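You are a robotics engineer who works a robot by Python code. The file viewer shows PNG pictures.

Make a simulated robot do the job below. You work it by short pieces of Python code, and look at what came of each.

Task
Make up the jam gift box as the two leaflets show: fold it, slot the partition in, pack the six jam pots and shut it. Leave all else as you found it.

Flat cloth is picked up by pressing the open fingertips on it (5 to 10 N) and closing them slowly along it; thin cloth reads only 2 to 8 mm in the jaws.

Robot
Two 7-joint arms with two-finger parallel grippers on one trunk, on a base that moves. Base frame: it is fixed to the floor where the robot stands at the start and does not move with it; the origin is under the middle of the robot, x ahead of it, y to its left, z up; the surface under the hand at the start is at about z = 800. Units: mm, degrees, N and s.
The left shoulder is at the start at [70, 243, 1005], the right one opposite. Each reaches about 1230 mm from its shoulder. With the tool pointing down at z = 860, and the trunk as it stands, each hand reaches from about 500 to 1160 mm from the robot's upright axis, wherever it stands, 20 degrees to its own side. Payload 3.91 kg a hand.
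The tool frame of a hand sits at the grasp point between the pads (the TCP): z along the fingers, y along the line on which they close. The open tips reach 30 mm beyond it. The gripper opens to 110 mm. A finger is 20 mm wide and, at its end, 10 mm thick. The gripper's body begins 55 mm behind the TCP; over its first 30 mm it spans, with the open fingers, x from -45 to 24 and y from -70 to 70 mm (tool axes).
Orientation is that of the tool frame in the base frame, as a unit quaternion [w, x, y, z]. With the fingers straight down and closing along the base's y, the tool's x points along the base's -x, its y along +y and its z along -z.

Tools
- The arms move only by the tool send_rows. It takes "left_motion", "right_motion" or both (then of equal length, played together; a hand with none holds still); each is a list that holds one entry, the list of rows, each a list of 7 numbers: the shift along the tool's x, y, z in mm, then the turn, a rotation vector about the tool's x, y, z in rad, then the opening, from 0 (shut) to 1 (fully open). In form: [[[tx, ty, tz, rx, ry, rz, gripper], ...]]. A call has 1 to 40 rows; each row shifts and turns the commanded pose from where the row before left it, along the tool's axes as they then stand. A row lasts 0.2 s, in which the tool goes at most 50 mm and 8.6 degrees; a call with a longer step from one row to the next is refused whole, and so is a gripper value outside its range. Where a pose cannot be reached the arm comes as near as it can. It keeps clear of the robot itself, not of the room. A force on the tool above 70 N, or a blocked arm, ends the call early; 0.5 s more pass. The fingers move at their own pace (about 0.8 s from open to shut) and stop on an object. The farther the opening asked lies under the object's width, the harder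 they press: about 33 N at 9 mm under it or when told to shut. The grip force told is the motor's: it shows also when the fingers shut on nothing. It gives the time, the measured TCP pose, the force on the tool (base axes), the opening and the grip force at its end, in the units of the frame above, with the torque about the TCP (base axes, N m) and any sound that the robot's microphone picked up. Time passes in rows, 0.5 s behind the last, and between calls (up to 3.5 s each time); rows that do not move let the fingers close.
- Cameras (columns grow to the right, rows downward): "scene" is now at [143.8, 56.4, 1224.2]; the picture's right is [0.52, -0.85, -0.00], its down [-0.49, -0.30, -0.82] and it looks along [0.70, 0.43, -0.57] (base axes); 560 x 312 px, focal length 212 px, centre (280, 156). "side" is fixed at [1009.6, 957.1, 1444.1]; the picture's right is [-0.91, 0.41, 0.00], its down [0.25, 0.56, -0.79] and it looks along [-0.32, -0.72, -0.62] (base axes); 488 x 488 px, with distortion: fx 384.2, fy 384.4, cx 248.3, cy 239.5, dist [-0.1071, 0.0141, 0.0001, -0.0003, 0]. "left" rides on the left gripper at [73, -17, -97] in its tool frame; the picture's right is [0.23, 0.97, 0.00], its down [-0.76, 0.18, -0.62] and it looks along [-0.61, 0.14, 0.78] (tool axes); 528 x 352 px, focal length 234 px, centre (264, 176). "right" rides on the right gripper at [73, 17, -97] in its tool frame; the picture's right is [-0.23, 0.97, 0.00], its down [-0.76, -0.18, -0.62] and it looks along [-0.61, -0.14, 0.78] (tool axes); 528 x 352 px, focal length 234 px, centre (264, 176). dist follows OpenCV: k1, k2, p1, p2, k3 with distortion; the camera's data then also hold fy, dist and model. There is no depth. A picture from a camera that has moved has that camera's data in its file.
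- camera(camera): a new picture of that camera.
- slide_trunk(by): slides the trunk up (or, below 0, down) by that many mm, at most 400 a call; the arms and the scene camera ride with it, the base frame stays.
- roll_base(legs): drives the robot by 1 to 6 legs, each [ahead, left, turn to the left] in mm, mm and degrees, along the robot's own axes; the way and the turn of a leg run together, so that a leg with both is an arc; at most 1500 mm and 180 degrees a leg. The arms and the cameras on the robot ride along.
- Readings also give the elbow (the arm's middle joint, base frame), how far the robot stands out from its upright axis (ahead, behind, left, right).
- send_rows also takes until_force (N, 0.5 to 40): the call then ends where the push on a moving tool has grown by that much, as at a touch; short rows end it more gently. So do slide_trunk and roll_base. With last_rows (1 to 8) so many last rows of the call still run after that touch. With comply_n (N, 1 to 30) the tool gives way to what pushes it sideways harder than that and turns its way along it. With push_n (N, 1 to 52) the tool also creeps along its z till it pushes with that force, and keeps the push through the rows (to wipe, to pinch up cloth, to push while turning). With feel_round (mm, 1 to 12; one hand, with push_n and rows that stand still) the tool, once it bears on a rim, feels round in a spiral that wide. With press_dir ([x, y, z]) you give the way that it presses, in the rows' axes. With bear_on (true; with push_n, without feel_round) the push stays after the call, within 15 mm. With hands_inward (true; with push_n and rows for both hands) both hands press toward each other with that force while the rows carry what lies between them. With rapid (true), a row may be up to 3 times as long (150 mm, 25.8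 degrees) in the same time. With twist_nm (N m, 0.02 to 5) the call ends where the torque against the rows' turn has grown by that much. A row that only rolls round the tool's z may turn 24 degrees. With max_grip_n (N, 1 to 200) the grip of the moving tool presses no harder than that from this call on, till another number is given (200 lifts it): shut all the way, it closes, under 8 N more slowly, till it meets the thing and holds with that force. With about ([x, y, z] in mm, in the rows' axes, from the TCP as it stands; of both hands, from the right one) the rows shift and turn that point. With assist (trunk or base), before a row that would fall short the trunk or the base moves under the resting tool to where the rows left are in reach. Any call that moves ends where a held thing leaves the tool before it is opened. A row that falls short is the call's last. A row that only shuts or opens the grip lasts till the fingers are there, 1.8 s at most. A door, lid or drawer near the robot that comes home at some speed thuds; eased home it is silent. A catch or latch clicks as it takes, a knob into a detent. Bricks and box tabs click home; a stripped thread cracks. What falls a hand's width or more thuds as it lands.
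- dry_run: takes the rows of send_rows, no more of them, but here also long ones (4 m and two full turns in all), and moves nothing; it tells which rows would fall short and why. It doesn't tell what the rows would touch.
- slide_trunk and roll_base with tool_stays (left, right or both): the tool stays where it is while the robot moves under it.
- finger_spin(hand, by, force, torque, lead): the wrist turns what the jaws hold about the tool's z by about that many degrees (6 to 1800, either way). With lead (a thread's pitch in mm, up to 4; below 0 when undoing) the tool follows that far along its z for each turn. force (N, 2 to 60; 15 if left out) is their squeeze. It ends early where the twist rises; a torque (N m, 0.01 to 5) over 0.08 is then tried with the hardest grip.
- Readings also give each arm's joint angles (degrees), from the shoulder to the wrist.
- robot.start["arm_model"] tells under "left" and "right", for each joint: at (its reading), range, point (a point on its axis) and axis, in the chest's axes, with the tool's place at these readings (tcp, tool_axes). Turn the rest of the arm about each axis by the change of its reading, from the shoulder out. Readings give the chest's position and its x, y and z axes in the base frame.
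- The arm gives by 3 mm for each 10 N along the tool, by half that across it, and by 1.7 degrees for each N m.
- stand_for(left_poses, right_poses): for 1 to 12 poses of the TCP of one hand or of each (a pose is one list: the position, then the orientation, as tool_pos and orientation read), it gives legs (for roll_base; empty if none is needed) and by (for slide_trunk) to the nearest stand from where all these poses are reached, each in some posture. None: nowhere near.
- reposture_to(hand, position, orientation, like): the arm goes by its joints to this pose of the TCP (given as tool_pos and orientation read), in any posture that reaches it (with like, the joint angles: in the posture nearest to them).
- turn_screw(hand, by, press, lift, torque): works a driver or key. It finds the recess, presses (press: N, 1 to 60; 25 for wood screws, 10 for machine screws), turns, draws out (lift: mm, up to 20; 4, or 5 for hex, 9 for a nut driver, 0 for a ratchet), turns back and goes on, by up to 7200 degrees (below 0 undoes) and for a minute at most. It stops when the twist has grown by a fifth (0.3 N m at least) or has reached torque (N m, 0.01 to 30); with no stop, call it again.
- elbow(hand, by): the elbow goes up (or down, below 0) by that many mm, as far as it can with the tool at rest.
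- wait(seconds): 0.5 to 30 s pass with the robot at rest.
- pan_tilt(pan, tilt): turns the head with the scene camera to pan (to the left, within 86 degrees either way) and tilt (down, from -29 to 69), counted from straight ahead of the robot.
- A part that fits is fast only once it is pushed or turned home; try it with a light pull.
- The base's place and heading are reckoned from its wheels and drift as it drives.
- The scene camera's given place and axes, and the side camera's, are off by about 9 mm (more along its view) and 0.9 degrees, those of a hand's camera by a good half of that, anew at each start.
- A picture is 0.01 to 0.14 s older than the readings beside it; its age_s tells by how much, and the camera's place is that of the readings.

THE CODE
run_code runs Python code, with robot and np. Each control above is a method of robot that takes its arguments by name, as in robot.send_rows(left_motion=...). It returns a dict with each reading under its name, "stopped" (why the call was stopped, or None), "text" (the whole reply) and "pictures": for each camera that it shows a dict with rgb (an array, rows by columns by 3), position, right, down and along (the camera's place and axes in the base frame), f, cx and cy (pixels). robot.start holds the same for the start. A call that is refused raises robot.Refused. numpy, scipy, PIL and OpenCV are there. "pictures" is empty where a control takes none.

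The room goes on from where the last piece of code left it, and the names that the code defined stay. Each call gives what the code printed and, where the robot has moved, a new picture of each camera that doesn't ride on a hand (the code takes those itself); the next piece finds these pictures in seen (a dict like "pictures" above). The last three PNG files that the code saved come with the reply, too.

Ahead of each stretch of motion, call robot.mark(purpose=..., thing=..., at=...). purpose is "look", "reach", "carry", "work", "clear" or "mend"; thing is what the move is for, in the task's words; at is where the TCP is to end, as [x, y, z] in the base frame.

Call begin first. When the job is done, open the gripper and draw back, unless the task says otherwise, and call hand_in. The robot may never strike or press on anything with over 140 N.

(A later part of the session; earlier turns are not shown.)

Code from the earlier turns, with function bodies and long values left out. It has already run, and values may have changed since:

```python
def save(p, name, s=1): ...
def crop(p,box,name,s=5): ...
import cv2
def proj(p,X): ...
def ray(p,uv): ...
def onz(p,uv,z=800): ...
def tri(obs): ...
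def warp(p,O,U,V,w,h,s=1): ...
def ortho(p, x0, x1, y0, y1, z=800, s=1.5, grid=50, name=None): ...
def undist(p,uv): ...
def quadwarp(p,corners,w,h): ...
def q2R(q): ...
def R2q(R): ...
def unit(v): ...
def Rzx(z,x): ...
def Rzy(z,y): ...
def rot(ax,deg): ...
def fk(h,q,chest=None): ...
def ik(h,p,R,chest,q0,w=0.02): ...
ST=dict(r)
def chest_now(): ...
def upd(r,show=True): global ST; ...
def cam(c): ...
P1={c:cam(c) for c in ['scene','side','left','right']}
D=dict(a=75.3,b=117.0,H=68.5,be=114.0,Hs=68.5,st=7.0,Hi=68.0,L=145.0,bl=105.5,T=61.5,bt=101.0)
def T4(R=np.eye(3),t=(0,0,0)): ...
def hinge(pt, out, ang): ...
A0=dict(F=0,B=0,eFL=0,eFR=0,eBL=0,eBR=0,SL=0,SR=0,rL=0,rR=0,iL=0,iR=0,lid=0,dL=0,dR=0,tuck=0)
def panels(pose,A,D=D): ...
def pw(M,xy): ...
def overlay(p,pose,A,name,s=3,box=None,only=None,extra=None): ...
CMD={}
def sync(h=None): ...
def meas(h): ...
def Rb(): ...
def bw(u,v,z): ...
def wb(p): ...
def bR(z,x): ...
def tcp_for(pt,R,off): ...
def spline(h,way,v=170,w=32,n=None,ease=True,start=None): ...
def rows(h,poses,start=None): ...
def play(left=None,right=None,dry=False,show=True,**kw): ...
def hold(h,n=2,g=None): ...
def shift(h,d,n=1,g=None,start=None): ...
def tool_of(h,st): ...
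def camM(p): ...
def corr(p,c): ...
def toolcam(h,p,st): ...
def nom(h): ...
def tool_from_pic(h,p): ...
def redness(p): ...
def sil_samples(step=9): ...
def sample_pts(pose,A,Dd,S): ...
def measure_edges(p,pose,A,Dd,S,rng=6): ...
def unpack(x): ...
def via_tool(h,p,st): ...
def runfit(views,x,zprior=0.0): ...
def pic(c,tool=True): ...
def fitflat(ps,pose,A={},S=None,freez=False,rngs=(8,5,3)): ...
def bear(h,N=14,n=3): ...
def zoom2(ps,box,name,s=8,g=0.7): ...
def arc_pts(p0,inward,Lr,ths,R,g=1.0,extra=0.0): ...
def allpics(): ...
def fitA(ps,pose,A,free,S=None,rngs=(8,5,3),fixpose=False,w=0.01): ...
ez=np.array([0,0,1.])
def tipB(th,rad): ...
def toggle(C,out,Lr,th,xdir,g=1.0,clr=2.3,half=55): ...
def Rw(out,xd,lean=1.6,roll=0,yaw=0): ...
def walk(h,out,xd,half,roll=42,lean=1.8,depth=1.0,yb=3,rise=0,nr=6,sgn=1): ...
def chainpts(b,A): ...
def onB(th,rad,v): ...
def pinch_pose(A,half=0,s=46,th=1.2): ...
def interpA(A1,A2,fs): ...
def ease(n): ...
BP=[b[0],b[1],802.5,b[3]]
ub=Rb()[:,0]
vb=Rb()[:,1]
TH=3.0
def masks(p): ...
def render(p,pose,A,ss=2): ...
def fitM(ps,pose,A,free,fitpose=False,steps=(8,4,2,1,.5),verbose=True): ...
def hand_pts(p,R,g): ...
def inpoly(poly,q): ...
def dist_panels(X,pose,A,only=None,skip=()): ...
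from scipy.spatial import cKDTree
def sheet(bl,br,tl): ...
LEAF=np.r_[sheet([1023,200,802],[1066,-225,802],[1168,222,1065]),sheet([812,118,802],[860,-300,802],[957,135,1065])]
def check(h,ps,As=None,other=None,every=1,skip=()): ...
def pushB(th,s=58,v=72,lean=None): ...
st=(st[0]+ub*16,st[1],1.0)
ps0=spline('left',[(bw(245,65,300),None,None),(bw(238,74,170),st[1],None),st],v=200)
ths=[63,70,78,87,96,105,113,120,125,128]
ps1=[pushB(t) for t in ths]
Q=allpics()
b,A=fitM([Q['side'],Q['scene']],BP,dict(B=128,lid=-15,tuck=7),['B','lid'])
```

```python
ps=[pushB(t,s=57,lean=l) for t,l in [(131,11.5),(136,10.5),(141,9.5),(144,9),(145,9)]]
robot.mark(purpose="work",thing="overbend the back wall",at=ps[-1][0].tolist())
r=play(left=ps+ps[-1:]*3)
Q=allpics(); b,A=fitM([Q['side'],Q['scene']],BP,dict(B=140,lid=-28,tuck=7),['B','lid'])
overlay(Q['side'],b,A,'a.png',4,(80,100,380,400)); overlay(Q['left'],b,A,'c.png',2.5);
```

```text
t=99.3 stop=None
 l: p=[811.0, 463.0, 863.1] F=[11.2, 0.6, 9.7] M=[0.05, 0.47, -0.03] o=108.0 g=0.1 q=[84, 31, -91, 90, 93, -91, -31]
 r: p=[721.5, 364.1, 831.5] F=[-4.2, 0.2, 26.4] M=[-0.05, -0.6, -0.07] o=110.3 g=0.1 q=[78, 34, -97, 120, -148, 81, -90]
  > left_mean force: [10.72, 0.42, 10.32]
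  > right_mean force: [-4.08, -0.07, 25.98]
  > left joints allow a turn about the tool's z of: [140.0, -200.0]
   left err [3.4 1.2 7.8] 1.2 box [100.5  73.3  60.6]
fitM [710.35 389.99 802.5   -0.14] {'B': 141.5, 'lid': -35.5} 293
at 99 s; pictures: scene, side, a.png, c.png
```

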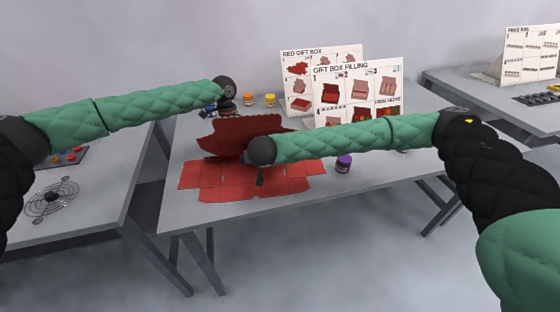

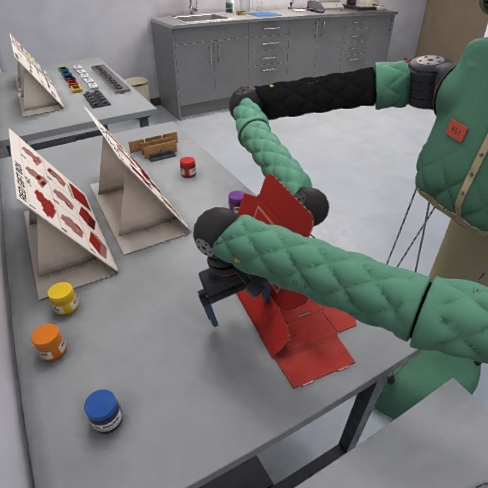

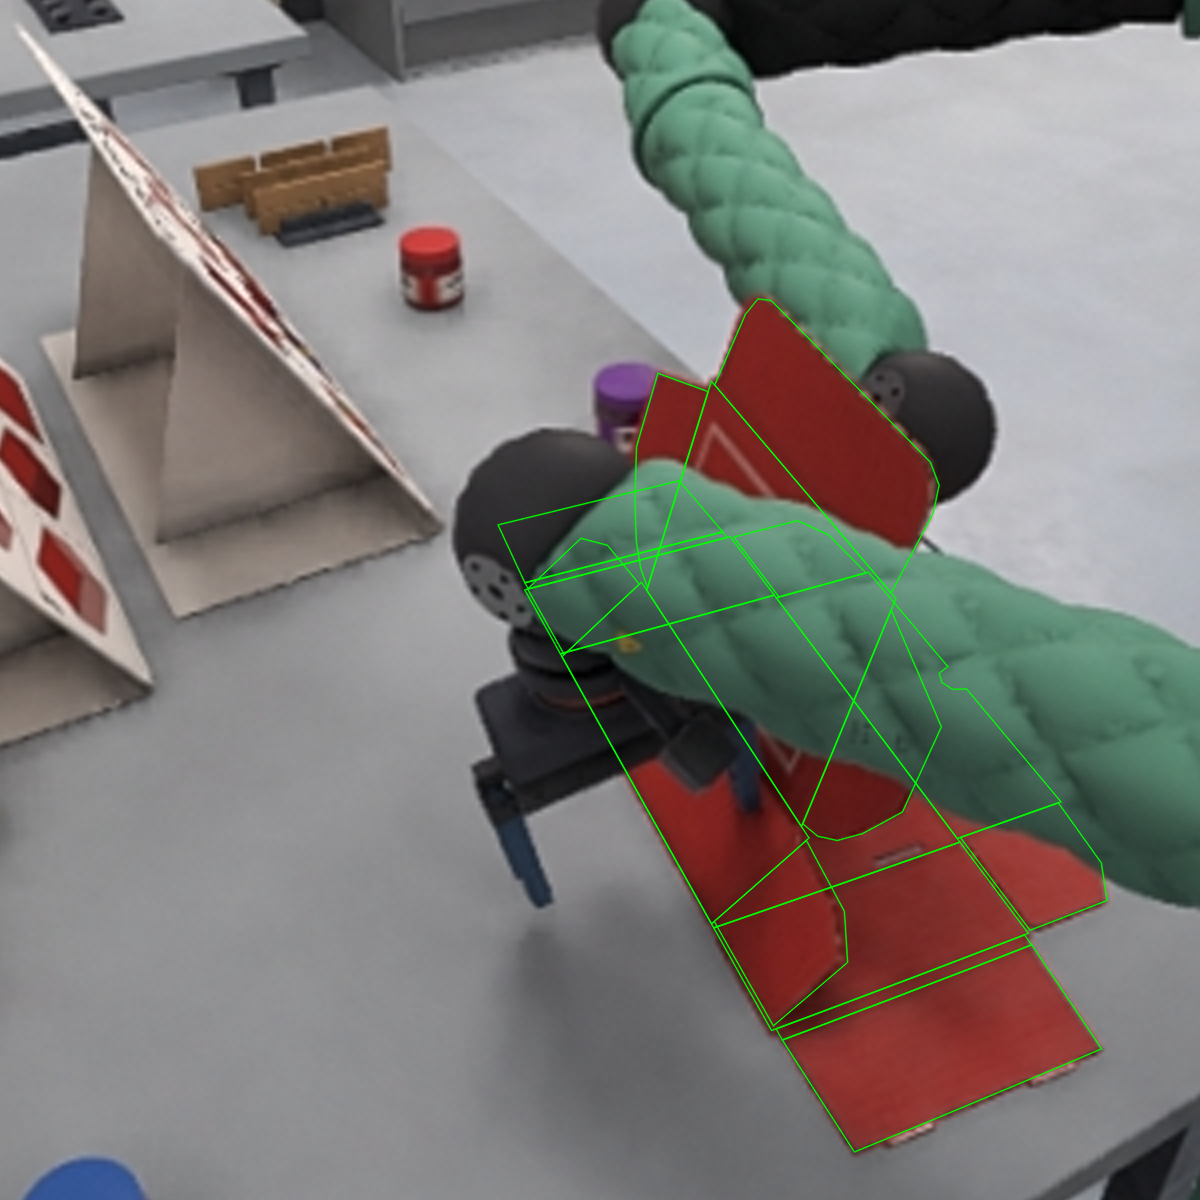

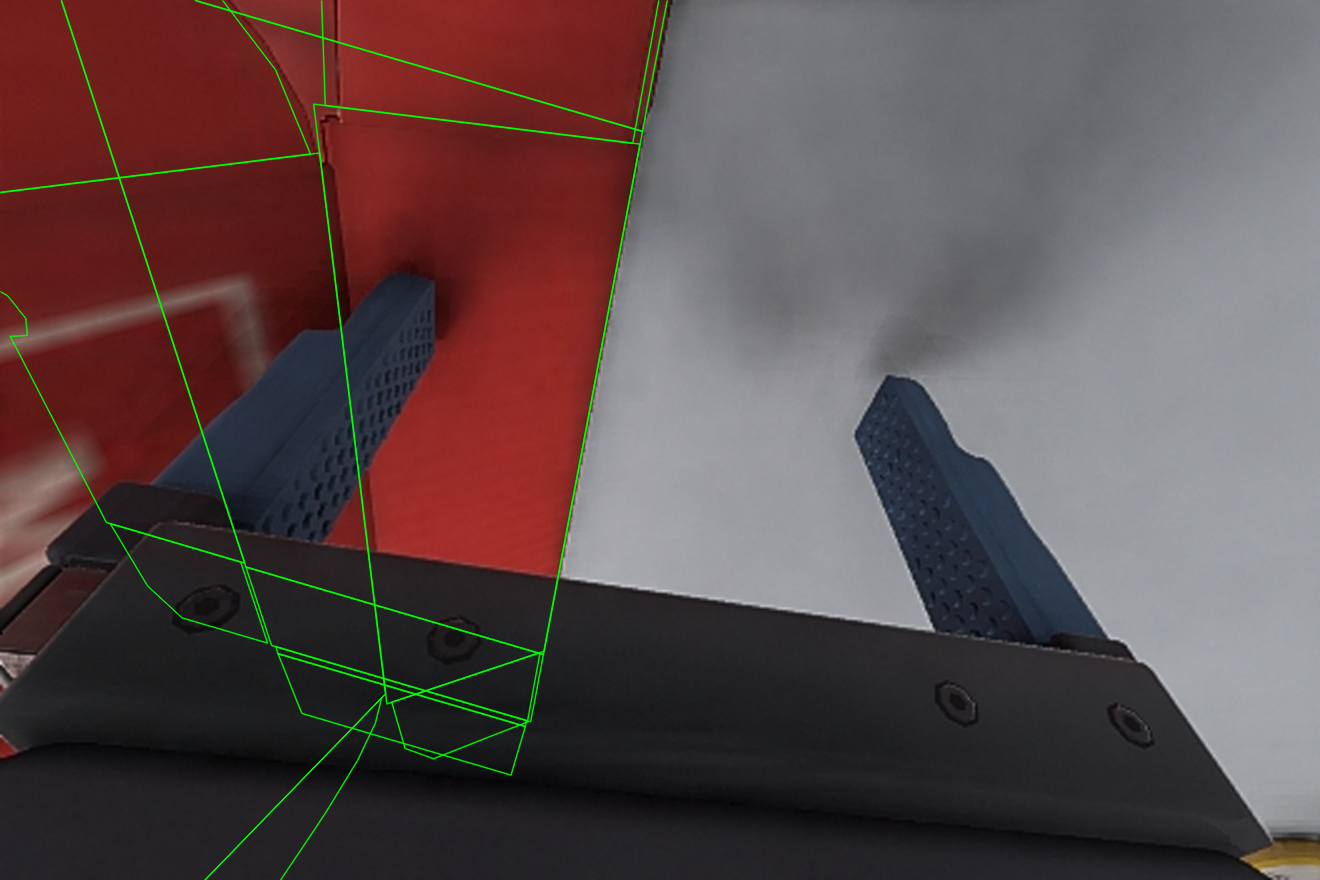

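```python
ps=[pushB(t) for t in [141,133,122,110,98,87,78]]
e=pushB(72); ps+=[(e[0]+ub*6,e[1],1.0),(e[0]+ub*14+[0,0,4],e[1],1.0)]
robot.mark(purpose="clear",thing="back wall",at=ps[-1][0].tolist())
r=play(left=ps)
Q=allpics(); b,A=fitM([Q['side'],Q['scene']],BP,dict(B=88,lid=0,tuck=7),['B','lid','tuck'])
overlay(Q['side'],b,A,'a.png',4,(80,100,380,400)); overlay(Q['left'],b,A,'c.png',2.5)
ortho(P1['left'],450,900,300,900,z=800.5,s=2,name='o1.png');
```

```text
t=101.5 stop=None
 l: p=[889.8, 467.1, 868.8] F=[0.1, 0.3, 0.1] M=[-0.03, 0.03, -0.06] o=109.5 g=0.1 q=[82, 26, -86, 72, 100, -94, -43]
 r: p=[721.7, 364.1, 831.7] F=[-3.7, 0.8, 26.7] M=[-0.09, -0.23, -0.09] o=110.3 g=0.1 q=[78, 34, -97, 120, -148, 81, -91]
  > left joints allow a turn about the tool's z of: [120.0, -220.0]
   left err [0.7 1.8 0.2] 1.0 box [179.3  77.6  66.3]
fitM [710.35 389.99 802.5   -0.14] {'B': 94.0, 'lid': -6.0, 'tuck': -2.0} 489
at 102 s; pictures: scene, side, a.png, c.png, o1.png
```

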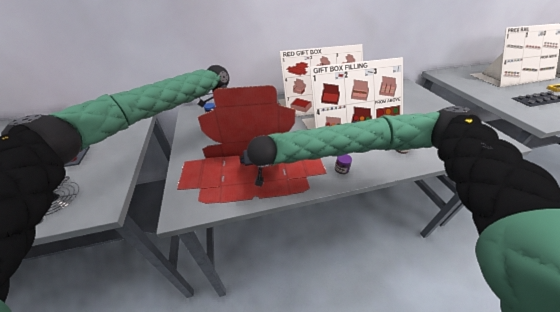

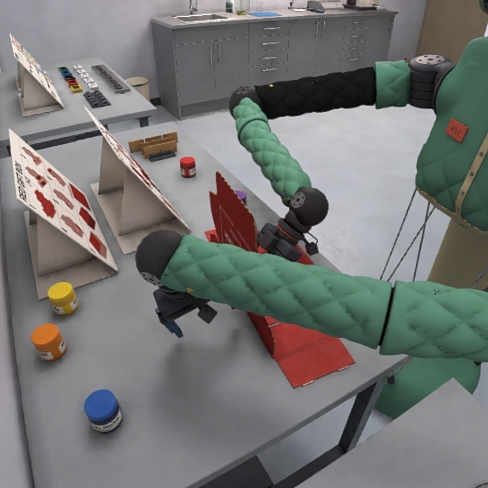

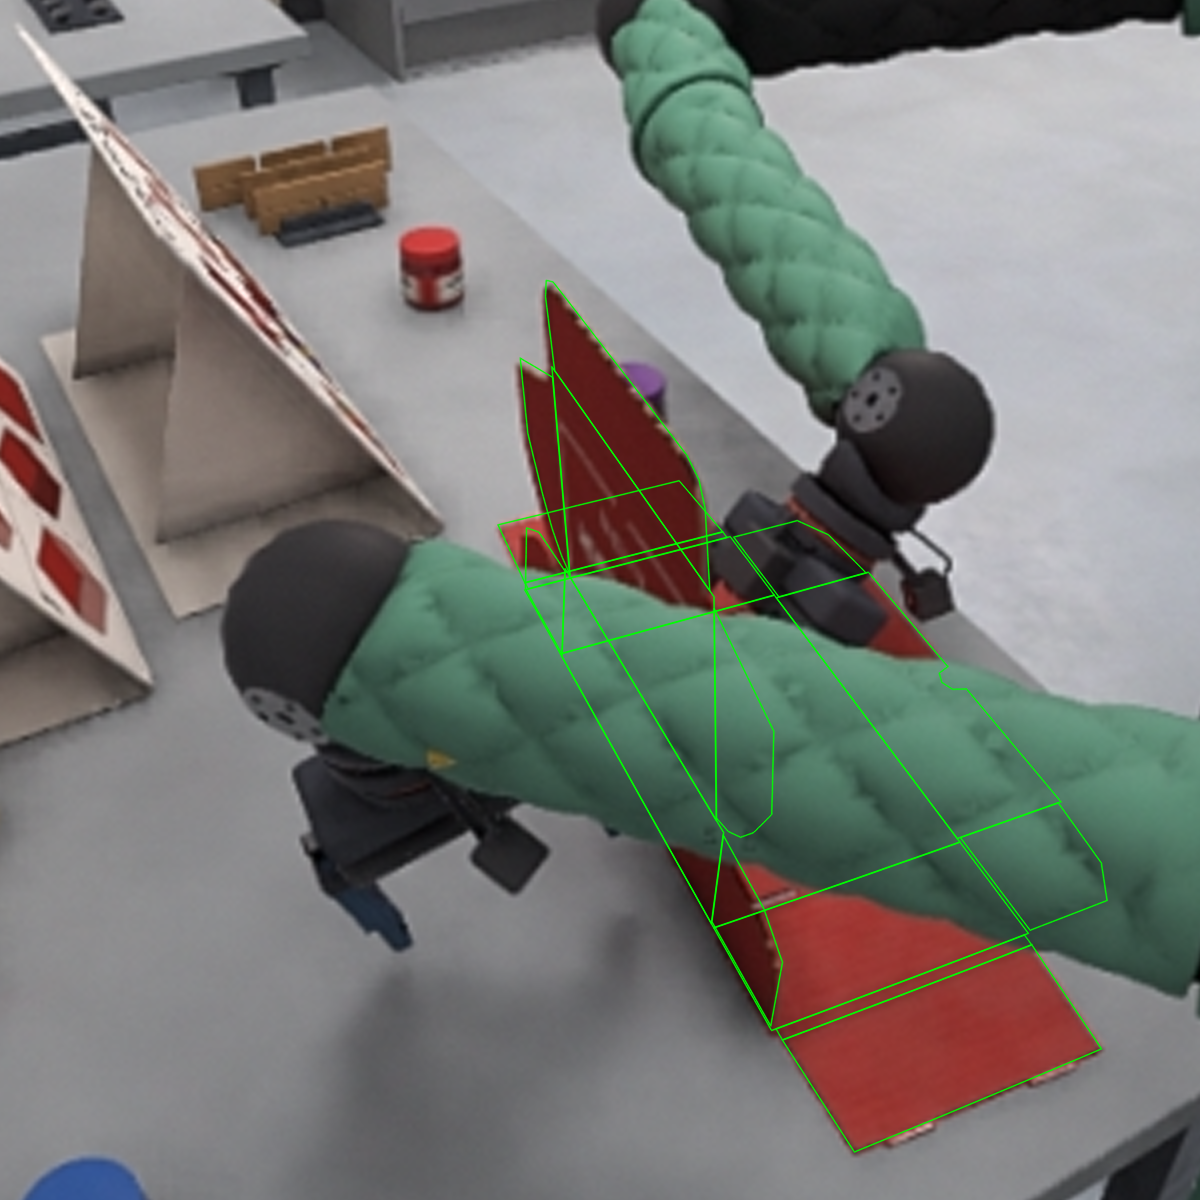

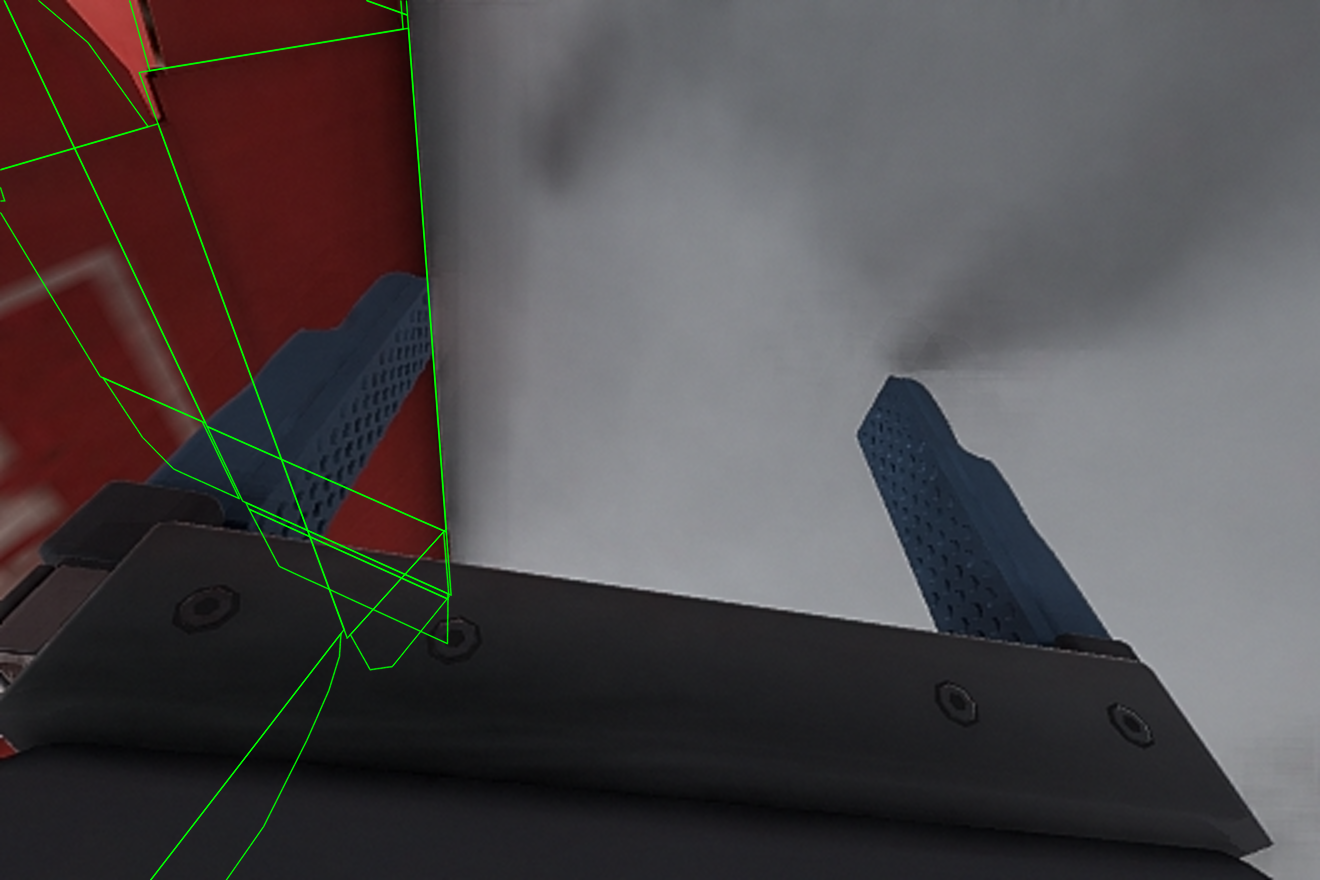

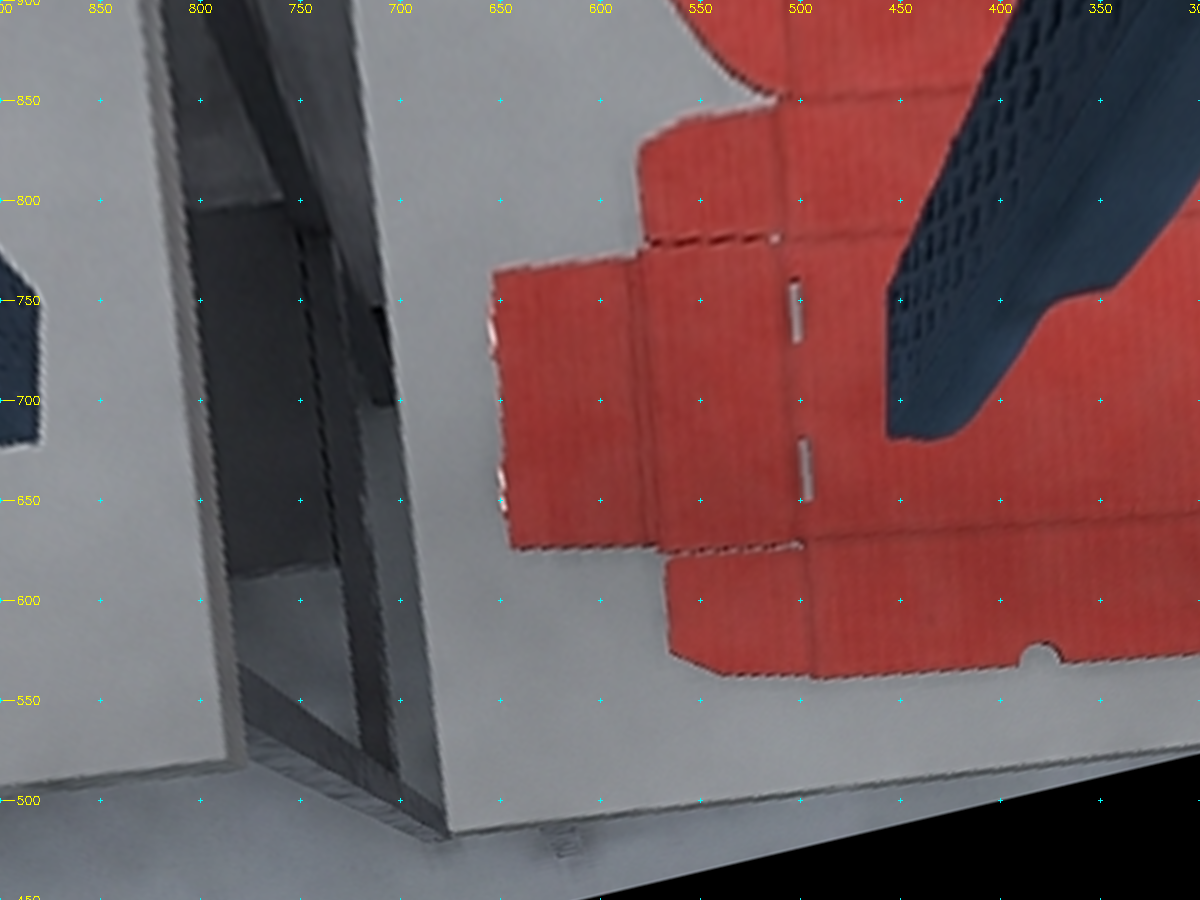

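```python
sync('right')
d=(CMD['right'][1].T@np.array([0,0,-1.])).tolist()
ps=spline('right',[(CMD['right'][0]+[-62,60,0],None,None)],v=60)
robot.mark(purpose="work",thing="slide the blank so its front wall overhangs the table edge",at=ps[-1][0].tolist())
r=play(right=ps,push_n=14,press_dir=d)
Q=allpics(); b,A=fitA([Q['side'],Q['scene'],Q['right']],[BP[0]-62,BP[1]+60,802.5,BP[3]],dict(B=92,lid=-4,tuck=3),['B','lid'],rngs=(12,8,5,3))
overlay(Q['side'],b,A,'a.png',4,(120,100,420,420)); overlay(Q['scene'],b,A,'b.png',6,(140,70,340,230));
```

```text
t=103.9 stop=None
 l: p=[889.9, 467.1, 868.3] F=[1.1, -0.4, -0.2] M=[0.0, -0.03, 0.0] o=109.5 g=0.2 q=[82, 26, -86, 73, 100, -94, -43]
 r: p=[662.1, 421.1, 833.0] F=[2.9, -2.1, 9.1] M=[-0.02, -0.19, -0.05] o=110.2 g=0.1 q=[76, 28, -97, 123, -149, 89, -84]
  > right joints allow a turn about the tool's z of: [280.0, -130.0]
   right err [0. 0. 0.] 0.0 box [-48.3  31.   30.5]
fit [659.57 435.51 802.5   -0.66] {'B': 85.2, 'lid': -0.8} [25, 96, 11] 0.54
at 104 s; pictures: scene, side, a.png, b.png
```

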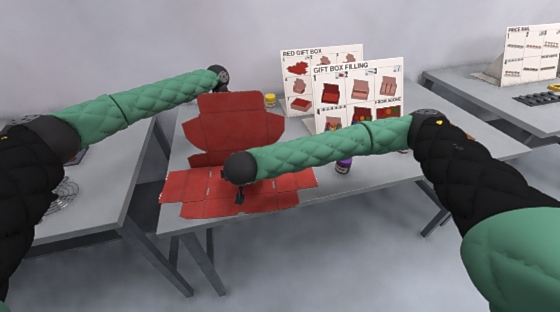

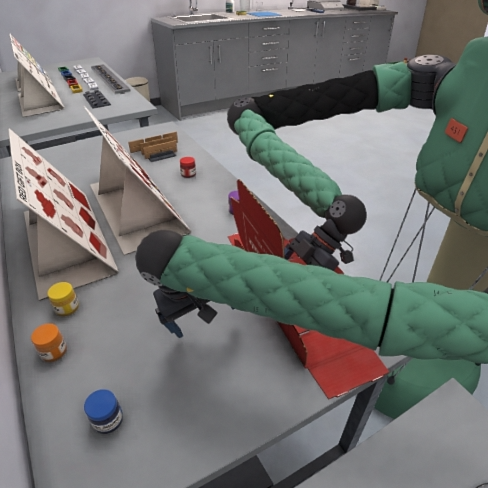

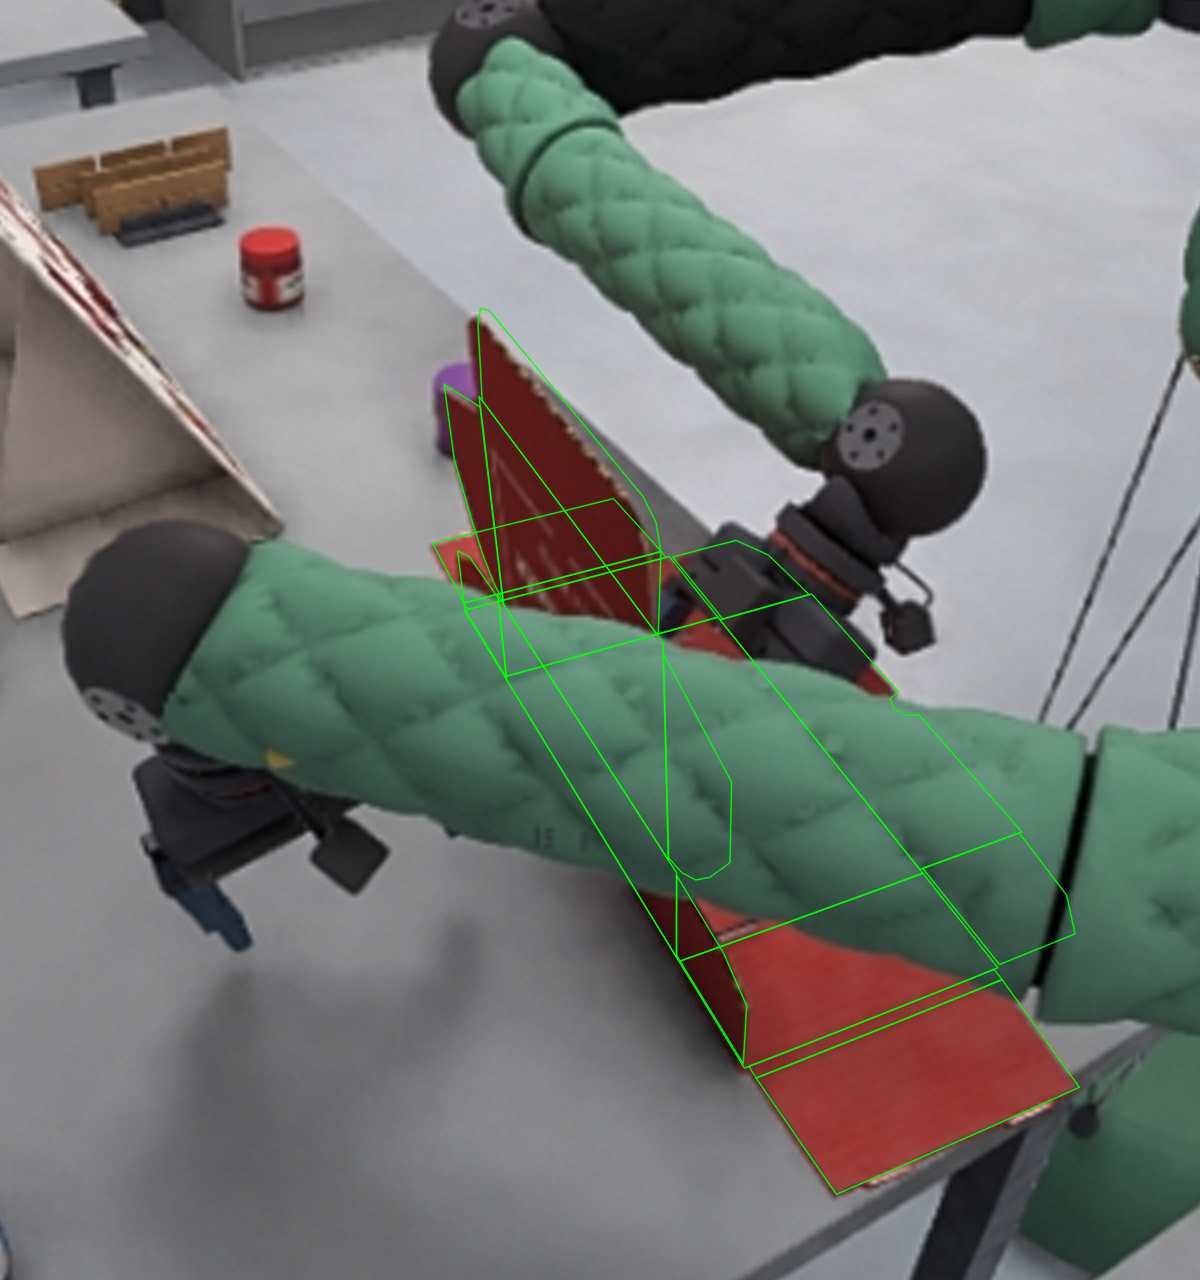

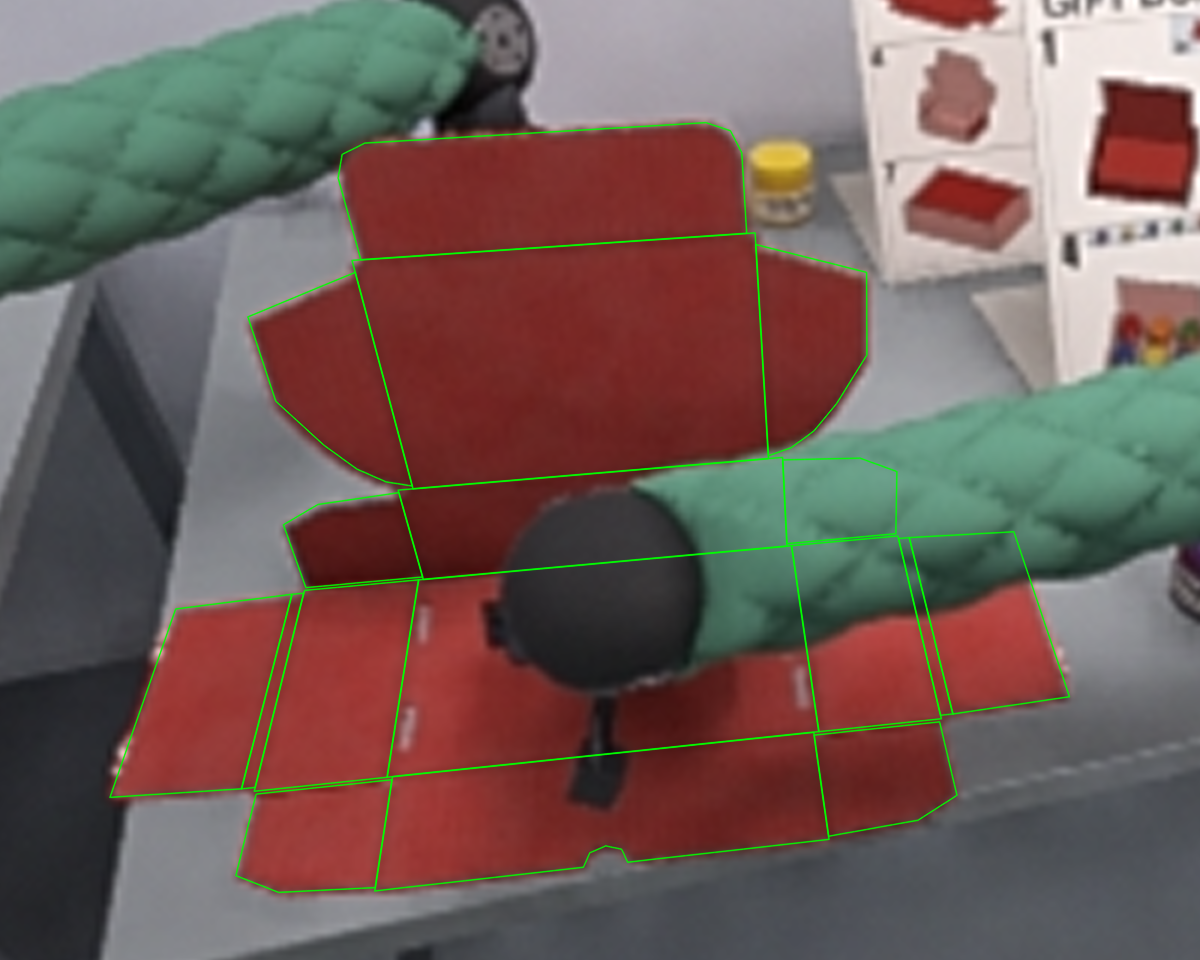

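```python
BP=b
d=(CMD['right'][1].T@np.array([0,0,-1.])).tolist()
ps=spline('right',[(CMD['right'][0]+[-14,21,0],None,None)],n=4)
robot.mark(purpose="work",thing="slide the blank so its front wall overhangs the table edge",at=ps[-1][0].tolist())
r=play(right=ps,push_n=16,press_dir=d)
Q=allpics(); b,A=fitA([Q['side'],Q['scene'],Q['right']],[BP[0]-12,BP[1]+18,802.5,BP[3]],dict(B=88,lid=-2,tuck=3),['B','lid'],rngs=(8,5,3))
b,A=fitM([Q['side'],Q['scene']],b,A,['B','lid','tuck'])
overlay(Q['right'],b,A,'a.png',2.5); overlay(Q['scene'],b,A,'b.png',6,(140,70,340,230));
```

```text
t=105.1 stop=None
 l: p=[889.6, 466.8, 868.5] F=[0.8, -0.9, 0.0] M=[-0.02, 0.0, 0.02] o=109.5 g=0.1 q=[82, 26, -87, 73, 100, -94, -43]
 r: p=[648.5, 442.9, 831.1] F=[4.9, -3.3, 16.0] M=[0.05, -0.3, -0.12] o=110.3 g=0.0 q=[76, 26, -97, 123, -149, 91, -83]
  > right joints allow a turn about the tool's z of: [280.0, -140.0]
   right err [0. 0. 0.] 0.0 box [-11.2   7.3  28.6]
fit [648.84 453.01 802.5   -0.84] {'B': 82.2, 'lid': 2.9} [22, 89, 14] 0.6
fitM [648.84 453.01 802.5   -0.84] {'B': 83.2, 'lid': 1.9, 'tuck': -6.0} 376
at 105 s; pictures: scene, side, a.png, b.png
```

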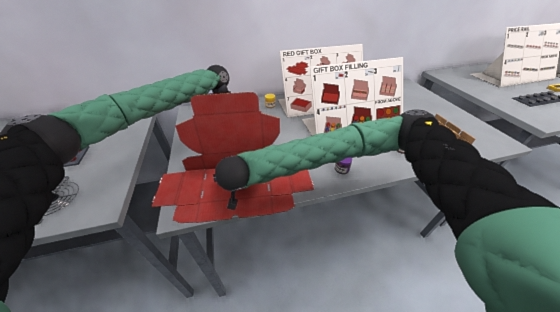

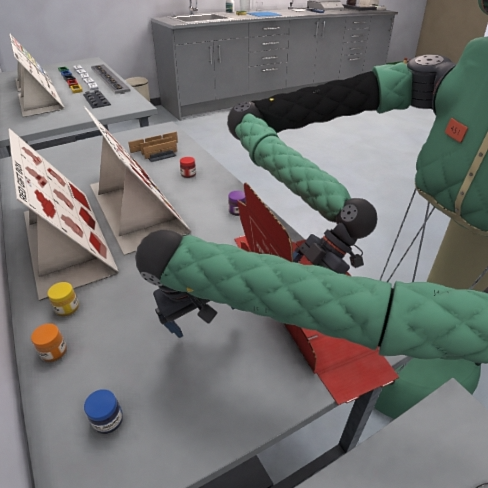

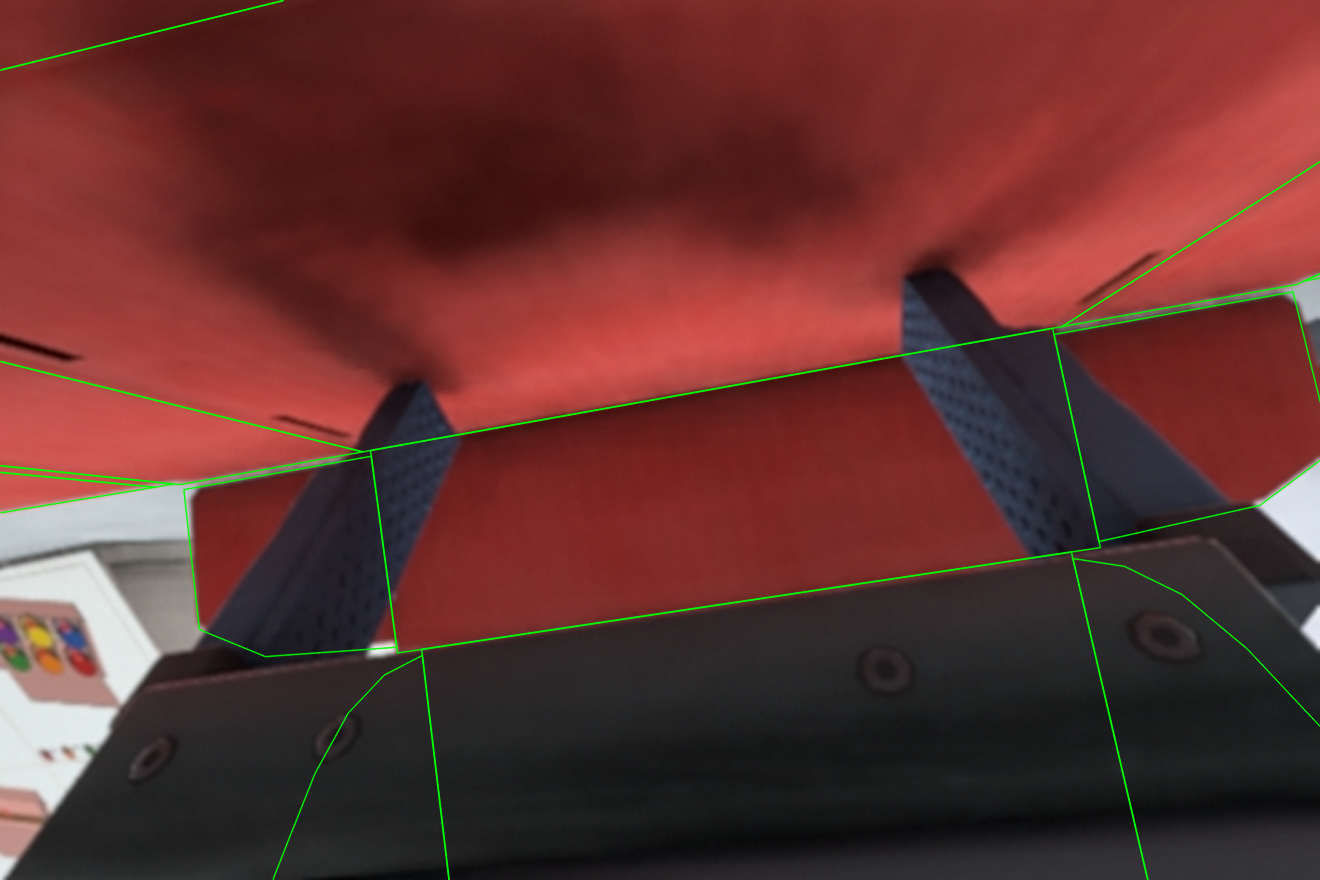

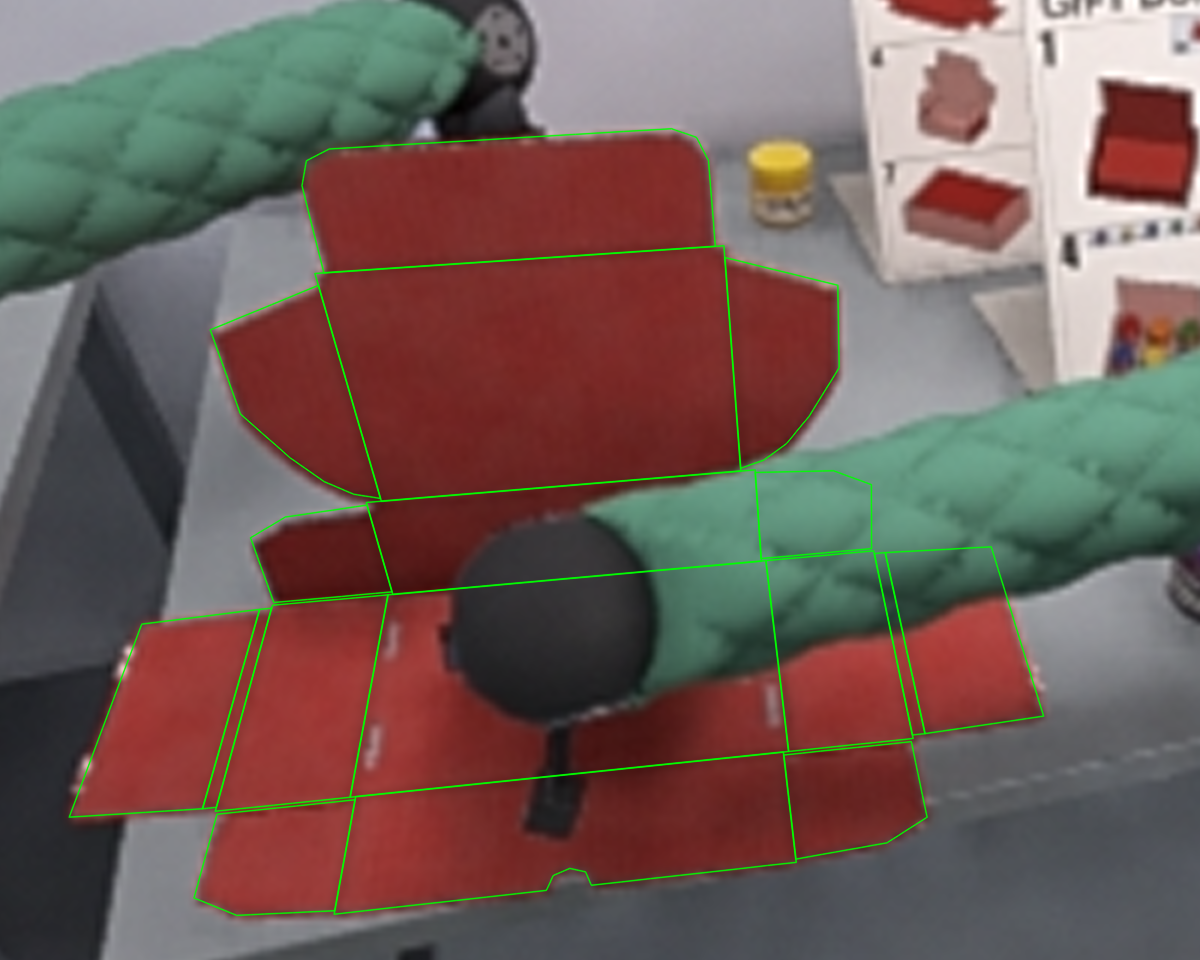

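```python
BP=b; ub=Rb()[:,0]; vb=Rb()[:,1]; A={**A0,'B':83,'lid':2,'tuck':0}
def Rf(lean,roll=0):   # x toward the robot; lean>0 points ahead; roll>0 puts the hand's top to the left
    t=np.radians(lean); return rot(ub,-roll)@bR([np.sin(t),0,-np.cos(t)],[-1,0,0])
def pushF(th,s=60,v=-88):
    lean=np.interp(th,[60,145],[45,32]); R=Rf(lean,np.interp(th,[40,110],[0,-10]))
    t=np.radians(th); X=bw(-D['a']-s*np.cos(t)-3*np.sin(t),v,s*np.sin(t)-3*np.cos(t))
    return (tcp_for(X,R,[-10,0,30]),R,0.0)
st=pushF(-15)
psR=spline('right',[(bw(-15,-15,48),None,0.8),(bw(-120,-70,45),st[1],0.2),(bw(-172,-88,25),None,0.0),(st[0]-ub*2,None,0.0)],v=130)
RL=Rf(2); pL=tcp_for(bw(22,45,0),RL,[0,0,30]); gL=100/110
psL=spline('left',[(bw(230,160,110),rot(ez,25)@Rw(ub,vb,10),None),(bw(120,285,135),rot(ez,50)@Rw(ub,vb,0),None),(bw(15,210,135),rot(ez,75)@Rw(ub,vb,0),gL),(bw(18,75,90),RL,gL),(pL+[0,0,8],RL,gL)],v=210)
print(len(psR),len(psL))
check('left',psL,A,other=psR,every=2); check('right',psR,A,other=psL,every=2)
ths=[-8,0,12,26,42,58,74,90,105,119,131,140,146,148]
psF=[pushF(t) for t in ths]
check('right',psF,[{**A,'F':max(t,0)} for t in ths],other=[(pL,RL,gL)],every=2)
print([np.round(wb([484+0.114*(677-y),y,800]),1) for y in (370,450)])
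```

```text
11 19
0 [240  30  71] fing (81, 'lid') body (93, 'lid') cam (128, 'dL') arm (36, 'tuck') hands 155 leaf 276 zmin 25 q [82, 27, -87, 73, 100, -93, -42] 
2 [236  96  92] fing (76, 'lid') body (82, 'dL') cam (105, 'dL') arm (72, 'dL') hands 194 leaf 342 zmin 49 q [83, 33, -87, 77, 98, -93, -33] 
4 [229 165 111] fing (69, 'dL') body (69, 'dL') cam (101, 'dL') arm (107, 'dL') hands 276 leaf 412 zmin 73 q [85, 39, -88, 81, 95, -92, -23] 
6 [187 240 127] fing (48, 'dL') body (53, 'dL') cam (114, 'dL') arm (133, 'dL') hands 348 leaf 498 zmin 93 q [86, 49, -88, 90, 92, -91, -12] 
8 [124 285 135] fing (56, 'dL') body (52, 'dL') cam (141, 'dL') arm (135, 'dL') hands 371 leaf 561 zmin 107 q [87, 58, -88, 101, 88, -89, 2] 
10 [ 60 263 135] fing (63, 'dL') body (53, 'dL') cam (143, 'dL') arm (122, 'dL') hands 312 leaf 551 zmin 107 q [86, 61, -88, 111, 88, -89, 21] 
12 [ 15 214 135] fing (76, 'dL') body (44, 'dL') cam (151, 'dL') arm (104, 'tuck') hands 253 leaf 516 zmin 107 q [86, 60, -88, 118, 88, -89, 41] 
14 [ 16 138 120] fing (61, 'dL') body (30, 'dL') cam (134, 'dL') arm (53, 'tuck') hands 211 leaf 442 zmin 92 q [85, 53, -89, 119, 85, -88, 58] 
16 [18 66 81] fing (50, 'base') body (27, 'lid') cam (133, 'lid') arm (36, 'tuck') hands 156 leaf 368 zmin 52 q [83, 46, -90, 118, 81, -87, 71] 
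18 [21 45 38] fing (8, 'base') body (21, 'lid') cam (120, 'F') arm (30, 'lid') hands 124 leaf 342 zmin 10 q [80, 43, -92, 116, 78, -85, 72] 
0 [ -5 -12  38] fing (8, 'base') body (63, 'base') cam (35, 'F') arm (129, 'F') hands 155 leaf 280 zmin 10 q [76, 25, -97, 123, -148, 91, -83] 
2 [-37 -25  48] fing (19, 'base') body (73, 'F') cam (50, 'F') arm (138, 'F') hands 194 leaf 294 zmin 21 q [76, 26, -97, 128, -149, 95, -81] 
4 [-83 -52  47] fing (18, 'base') body (70, 'eFR') cam (78, 'F') arm (144, 'F') hands 276 leaf 298 zmin 20 q [75, 28, -99, 134, -153, 100, -76] 
6 [-131  -74   44] fing (15, 'F') body (79, 'F') cam (110, 'F') arm (153, 'eFR') hands 348 leaf 298 zmin 17 q [73, 28, -101, 139, -156, 106, -72] 
8 [-172  -88   23] fing (8, 'F') body (92, 'F') cam (137, 'F') arm (153, 'eFR') hands 371 leaf 294 zmin -3 q [71, 28, -105, 143, -160, 109, -70] 
10 [-162  -88   -4] fing (6, 'F') body (66, 'F') cam (121, 'F') arm (132, 'eFR') hands 312 leaf 295 zmin -31 q [70, 29, -107, 140, -163, 106, -70] 
0 [-162  -88    3] fing (1, 'F') body (70, 'F') cam (122, 'F') arm (136, 'eFR') hands 117 leaf 296 zmin -23 q [69, 29, -105, 141, -163, 107, -71] 
2 [-162  -88   24] fing (0, 'F') body (76, 'F') cam (125, 'F') arm (140, 'eFR') hands 109 leaf 296 zmin -3 q [71, 29, -103, 142, -160, 108, -71] 
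4 [-149  -88   52] fing (0, 'F') body (76, 'F') cam (127, 'F') arm (140, 'eFR') hands 92 leaf 302 zmin 26 q [72, 30, -100, 142, -157, 108, -72] 
6 [-122  -89   72] fing (0, 'F') body (76, 'F') cam (130, 'F') arm (149, 'eFR') hands 66 leaf 320 zmin 44 q [73, 33, -96, 141, -153, 102, -73] 
8 [-88 -91  76] fing (0, 'F') body (74, 'eFR') cam (132, 'eFR') arm (158, 'eFR') hands 46 leaf 334 zmin 47 q [73, 36, -92, 138, -147, 93, -75] 
10 [-62 -91  66] fing (0, 'F') body (74, 'eFR') cam (125, 'eFR') arm (163, 'eFR') hands 41 leaf 312 zmin 36 q [73, 37, -91, 135, -142, 88, -79] 
12 [-51 -91  56] fing (0, 'F') body (74, 'eFR') cam (113, 'eFR') arm (165, 'eFR') hands 40 leaf 298 zmin 26 q [73, 37, -90, 133, -140, 86, -80] 
13 [-50 -91  54] fing (0, 'F') body (74, 'eFR') cam (111, 'eFR') arm (165, 'eFR') hands 40 leaf 296 zmin 24 q [73, 37, -91, 133, -141, 86, -80] 
[array([-128.6,  -84.9,   -2.5]), array([-138.9,   -5.1,   -2.5])]
at 105 s; pictures: none, as the robot has not moved
```

```python
def pushF(th,s=61,v=-88):
    lean=np.interp(th,[60,145],[36,32]); R=Rf(lean,np.interp(th,[40,110],[0,-10]))
    t=np.radians(th); X=bw(-D['a']-s*np.cos(t)-3*np.sin(t),v,s*np.sin(t)-3*np.cos(t))
    return (tcp_for(X,R,[-10,0,30]),R,0.0)
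st=pushF(-17); st=(st[0]-ub*2,st[1],0.0)
psR=spline('right',[(bw(-15,-15,48),None,0.8),(bw(-120,-70,45),st[1],0.2),(bw(-172,-88,27),None,0.0),st],n=17)
print(wb(st[0]+st[1]@[-10,0,30]))
robot.mark(purpose="reach",thing="base panel (left hand) and underside of the front wall (right hand)",at=pL.tolist())
play(left=psL,right=psR,dry=True)
r=play(left=psL,right=psR)
robot.mark(purpose="work",thing="hold the box's base panel down",at=pL.tolist())
r=play(left=shift('left',[0,0,-5],2),show=False)
r=bear('left',24,n=5)
Q=allpics(); overlay(Q['right'],BP,A,'a.png',2.5); overlay(Q['side'],BP,A,'b.png',4,(120,100,420,420));
```

```text
[-133.91  -88.    -20.7 ]
every row is in reach
t=109.8 stop=None
 l: p=[671.8, 500.6, 843.9] F=[0.3, -0.8, 0.4] M=[0.05, -0.01, 0.01] o=100.9 g=0.0 q=[82, 43, -93, 117, 79, -84, 73]
 r: p=[486.2, 366.7, 798.4] F=[-0.1, -0.2, 0.7] M=[-0.01, -0.01, 0.0] o=0.1 g=23.7 q=[78, 29, -110, 141, -148, 99, -64]
  > left joints allow a turn about the tool's z of: [240.0, -100.0]
  > right joints allow a turn about the tool's z of: [260.0, -150.0]
   left err [1.3 2.9 3.4] 0.7 box [22.3 47.9 41.4]
   right err [-1.7 -0.7 -1.8] 0.5 box [-161.4  -88.7   -4.1]
t=111.8 stop=None
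 l: p=[670.6, 500.3, 833.0] F=[-2.4, 3.3, 24.8] M=[0.02, 0.31, -0.02] o=100.5 g=0.1 q=[81, 43, -94, 116, 78, -84, 72]
 r: p=[485.7, 366.8, 798.1] F=[0.3, 0.2, -0.7] M=[0.02, 0.0, 0.03] o=0.1 g=23.5 q=[78, 29, -110, 140, -148, 98, -64]
  > left_mean force: [-0.9, 1.86, 14.74]
  > right_mean force: [0.14, -0.1, 0.13]
  > left joints allow a turn about the tool's z of: [240.0, -100.0]
   left err [0. 0. 0.] 0.0 box [21.1 47.6 30.5]
at 112 s; pictures: scene, side, a.png, b.png
```

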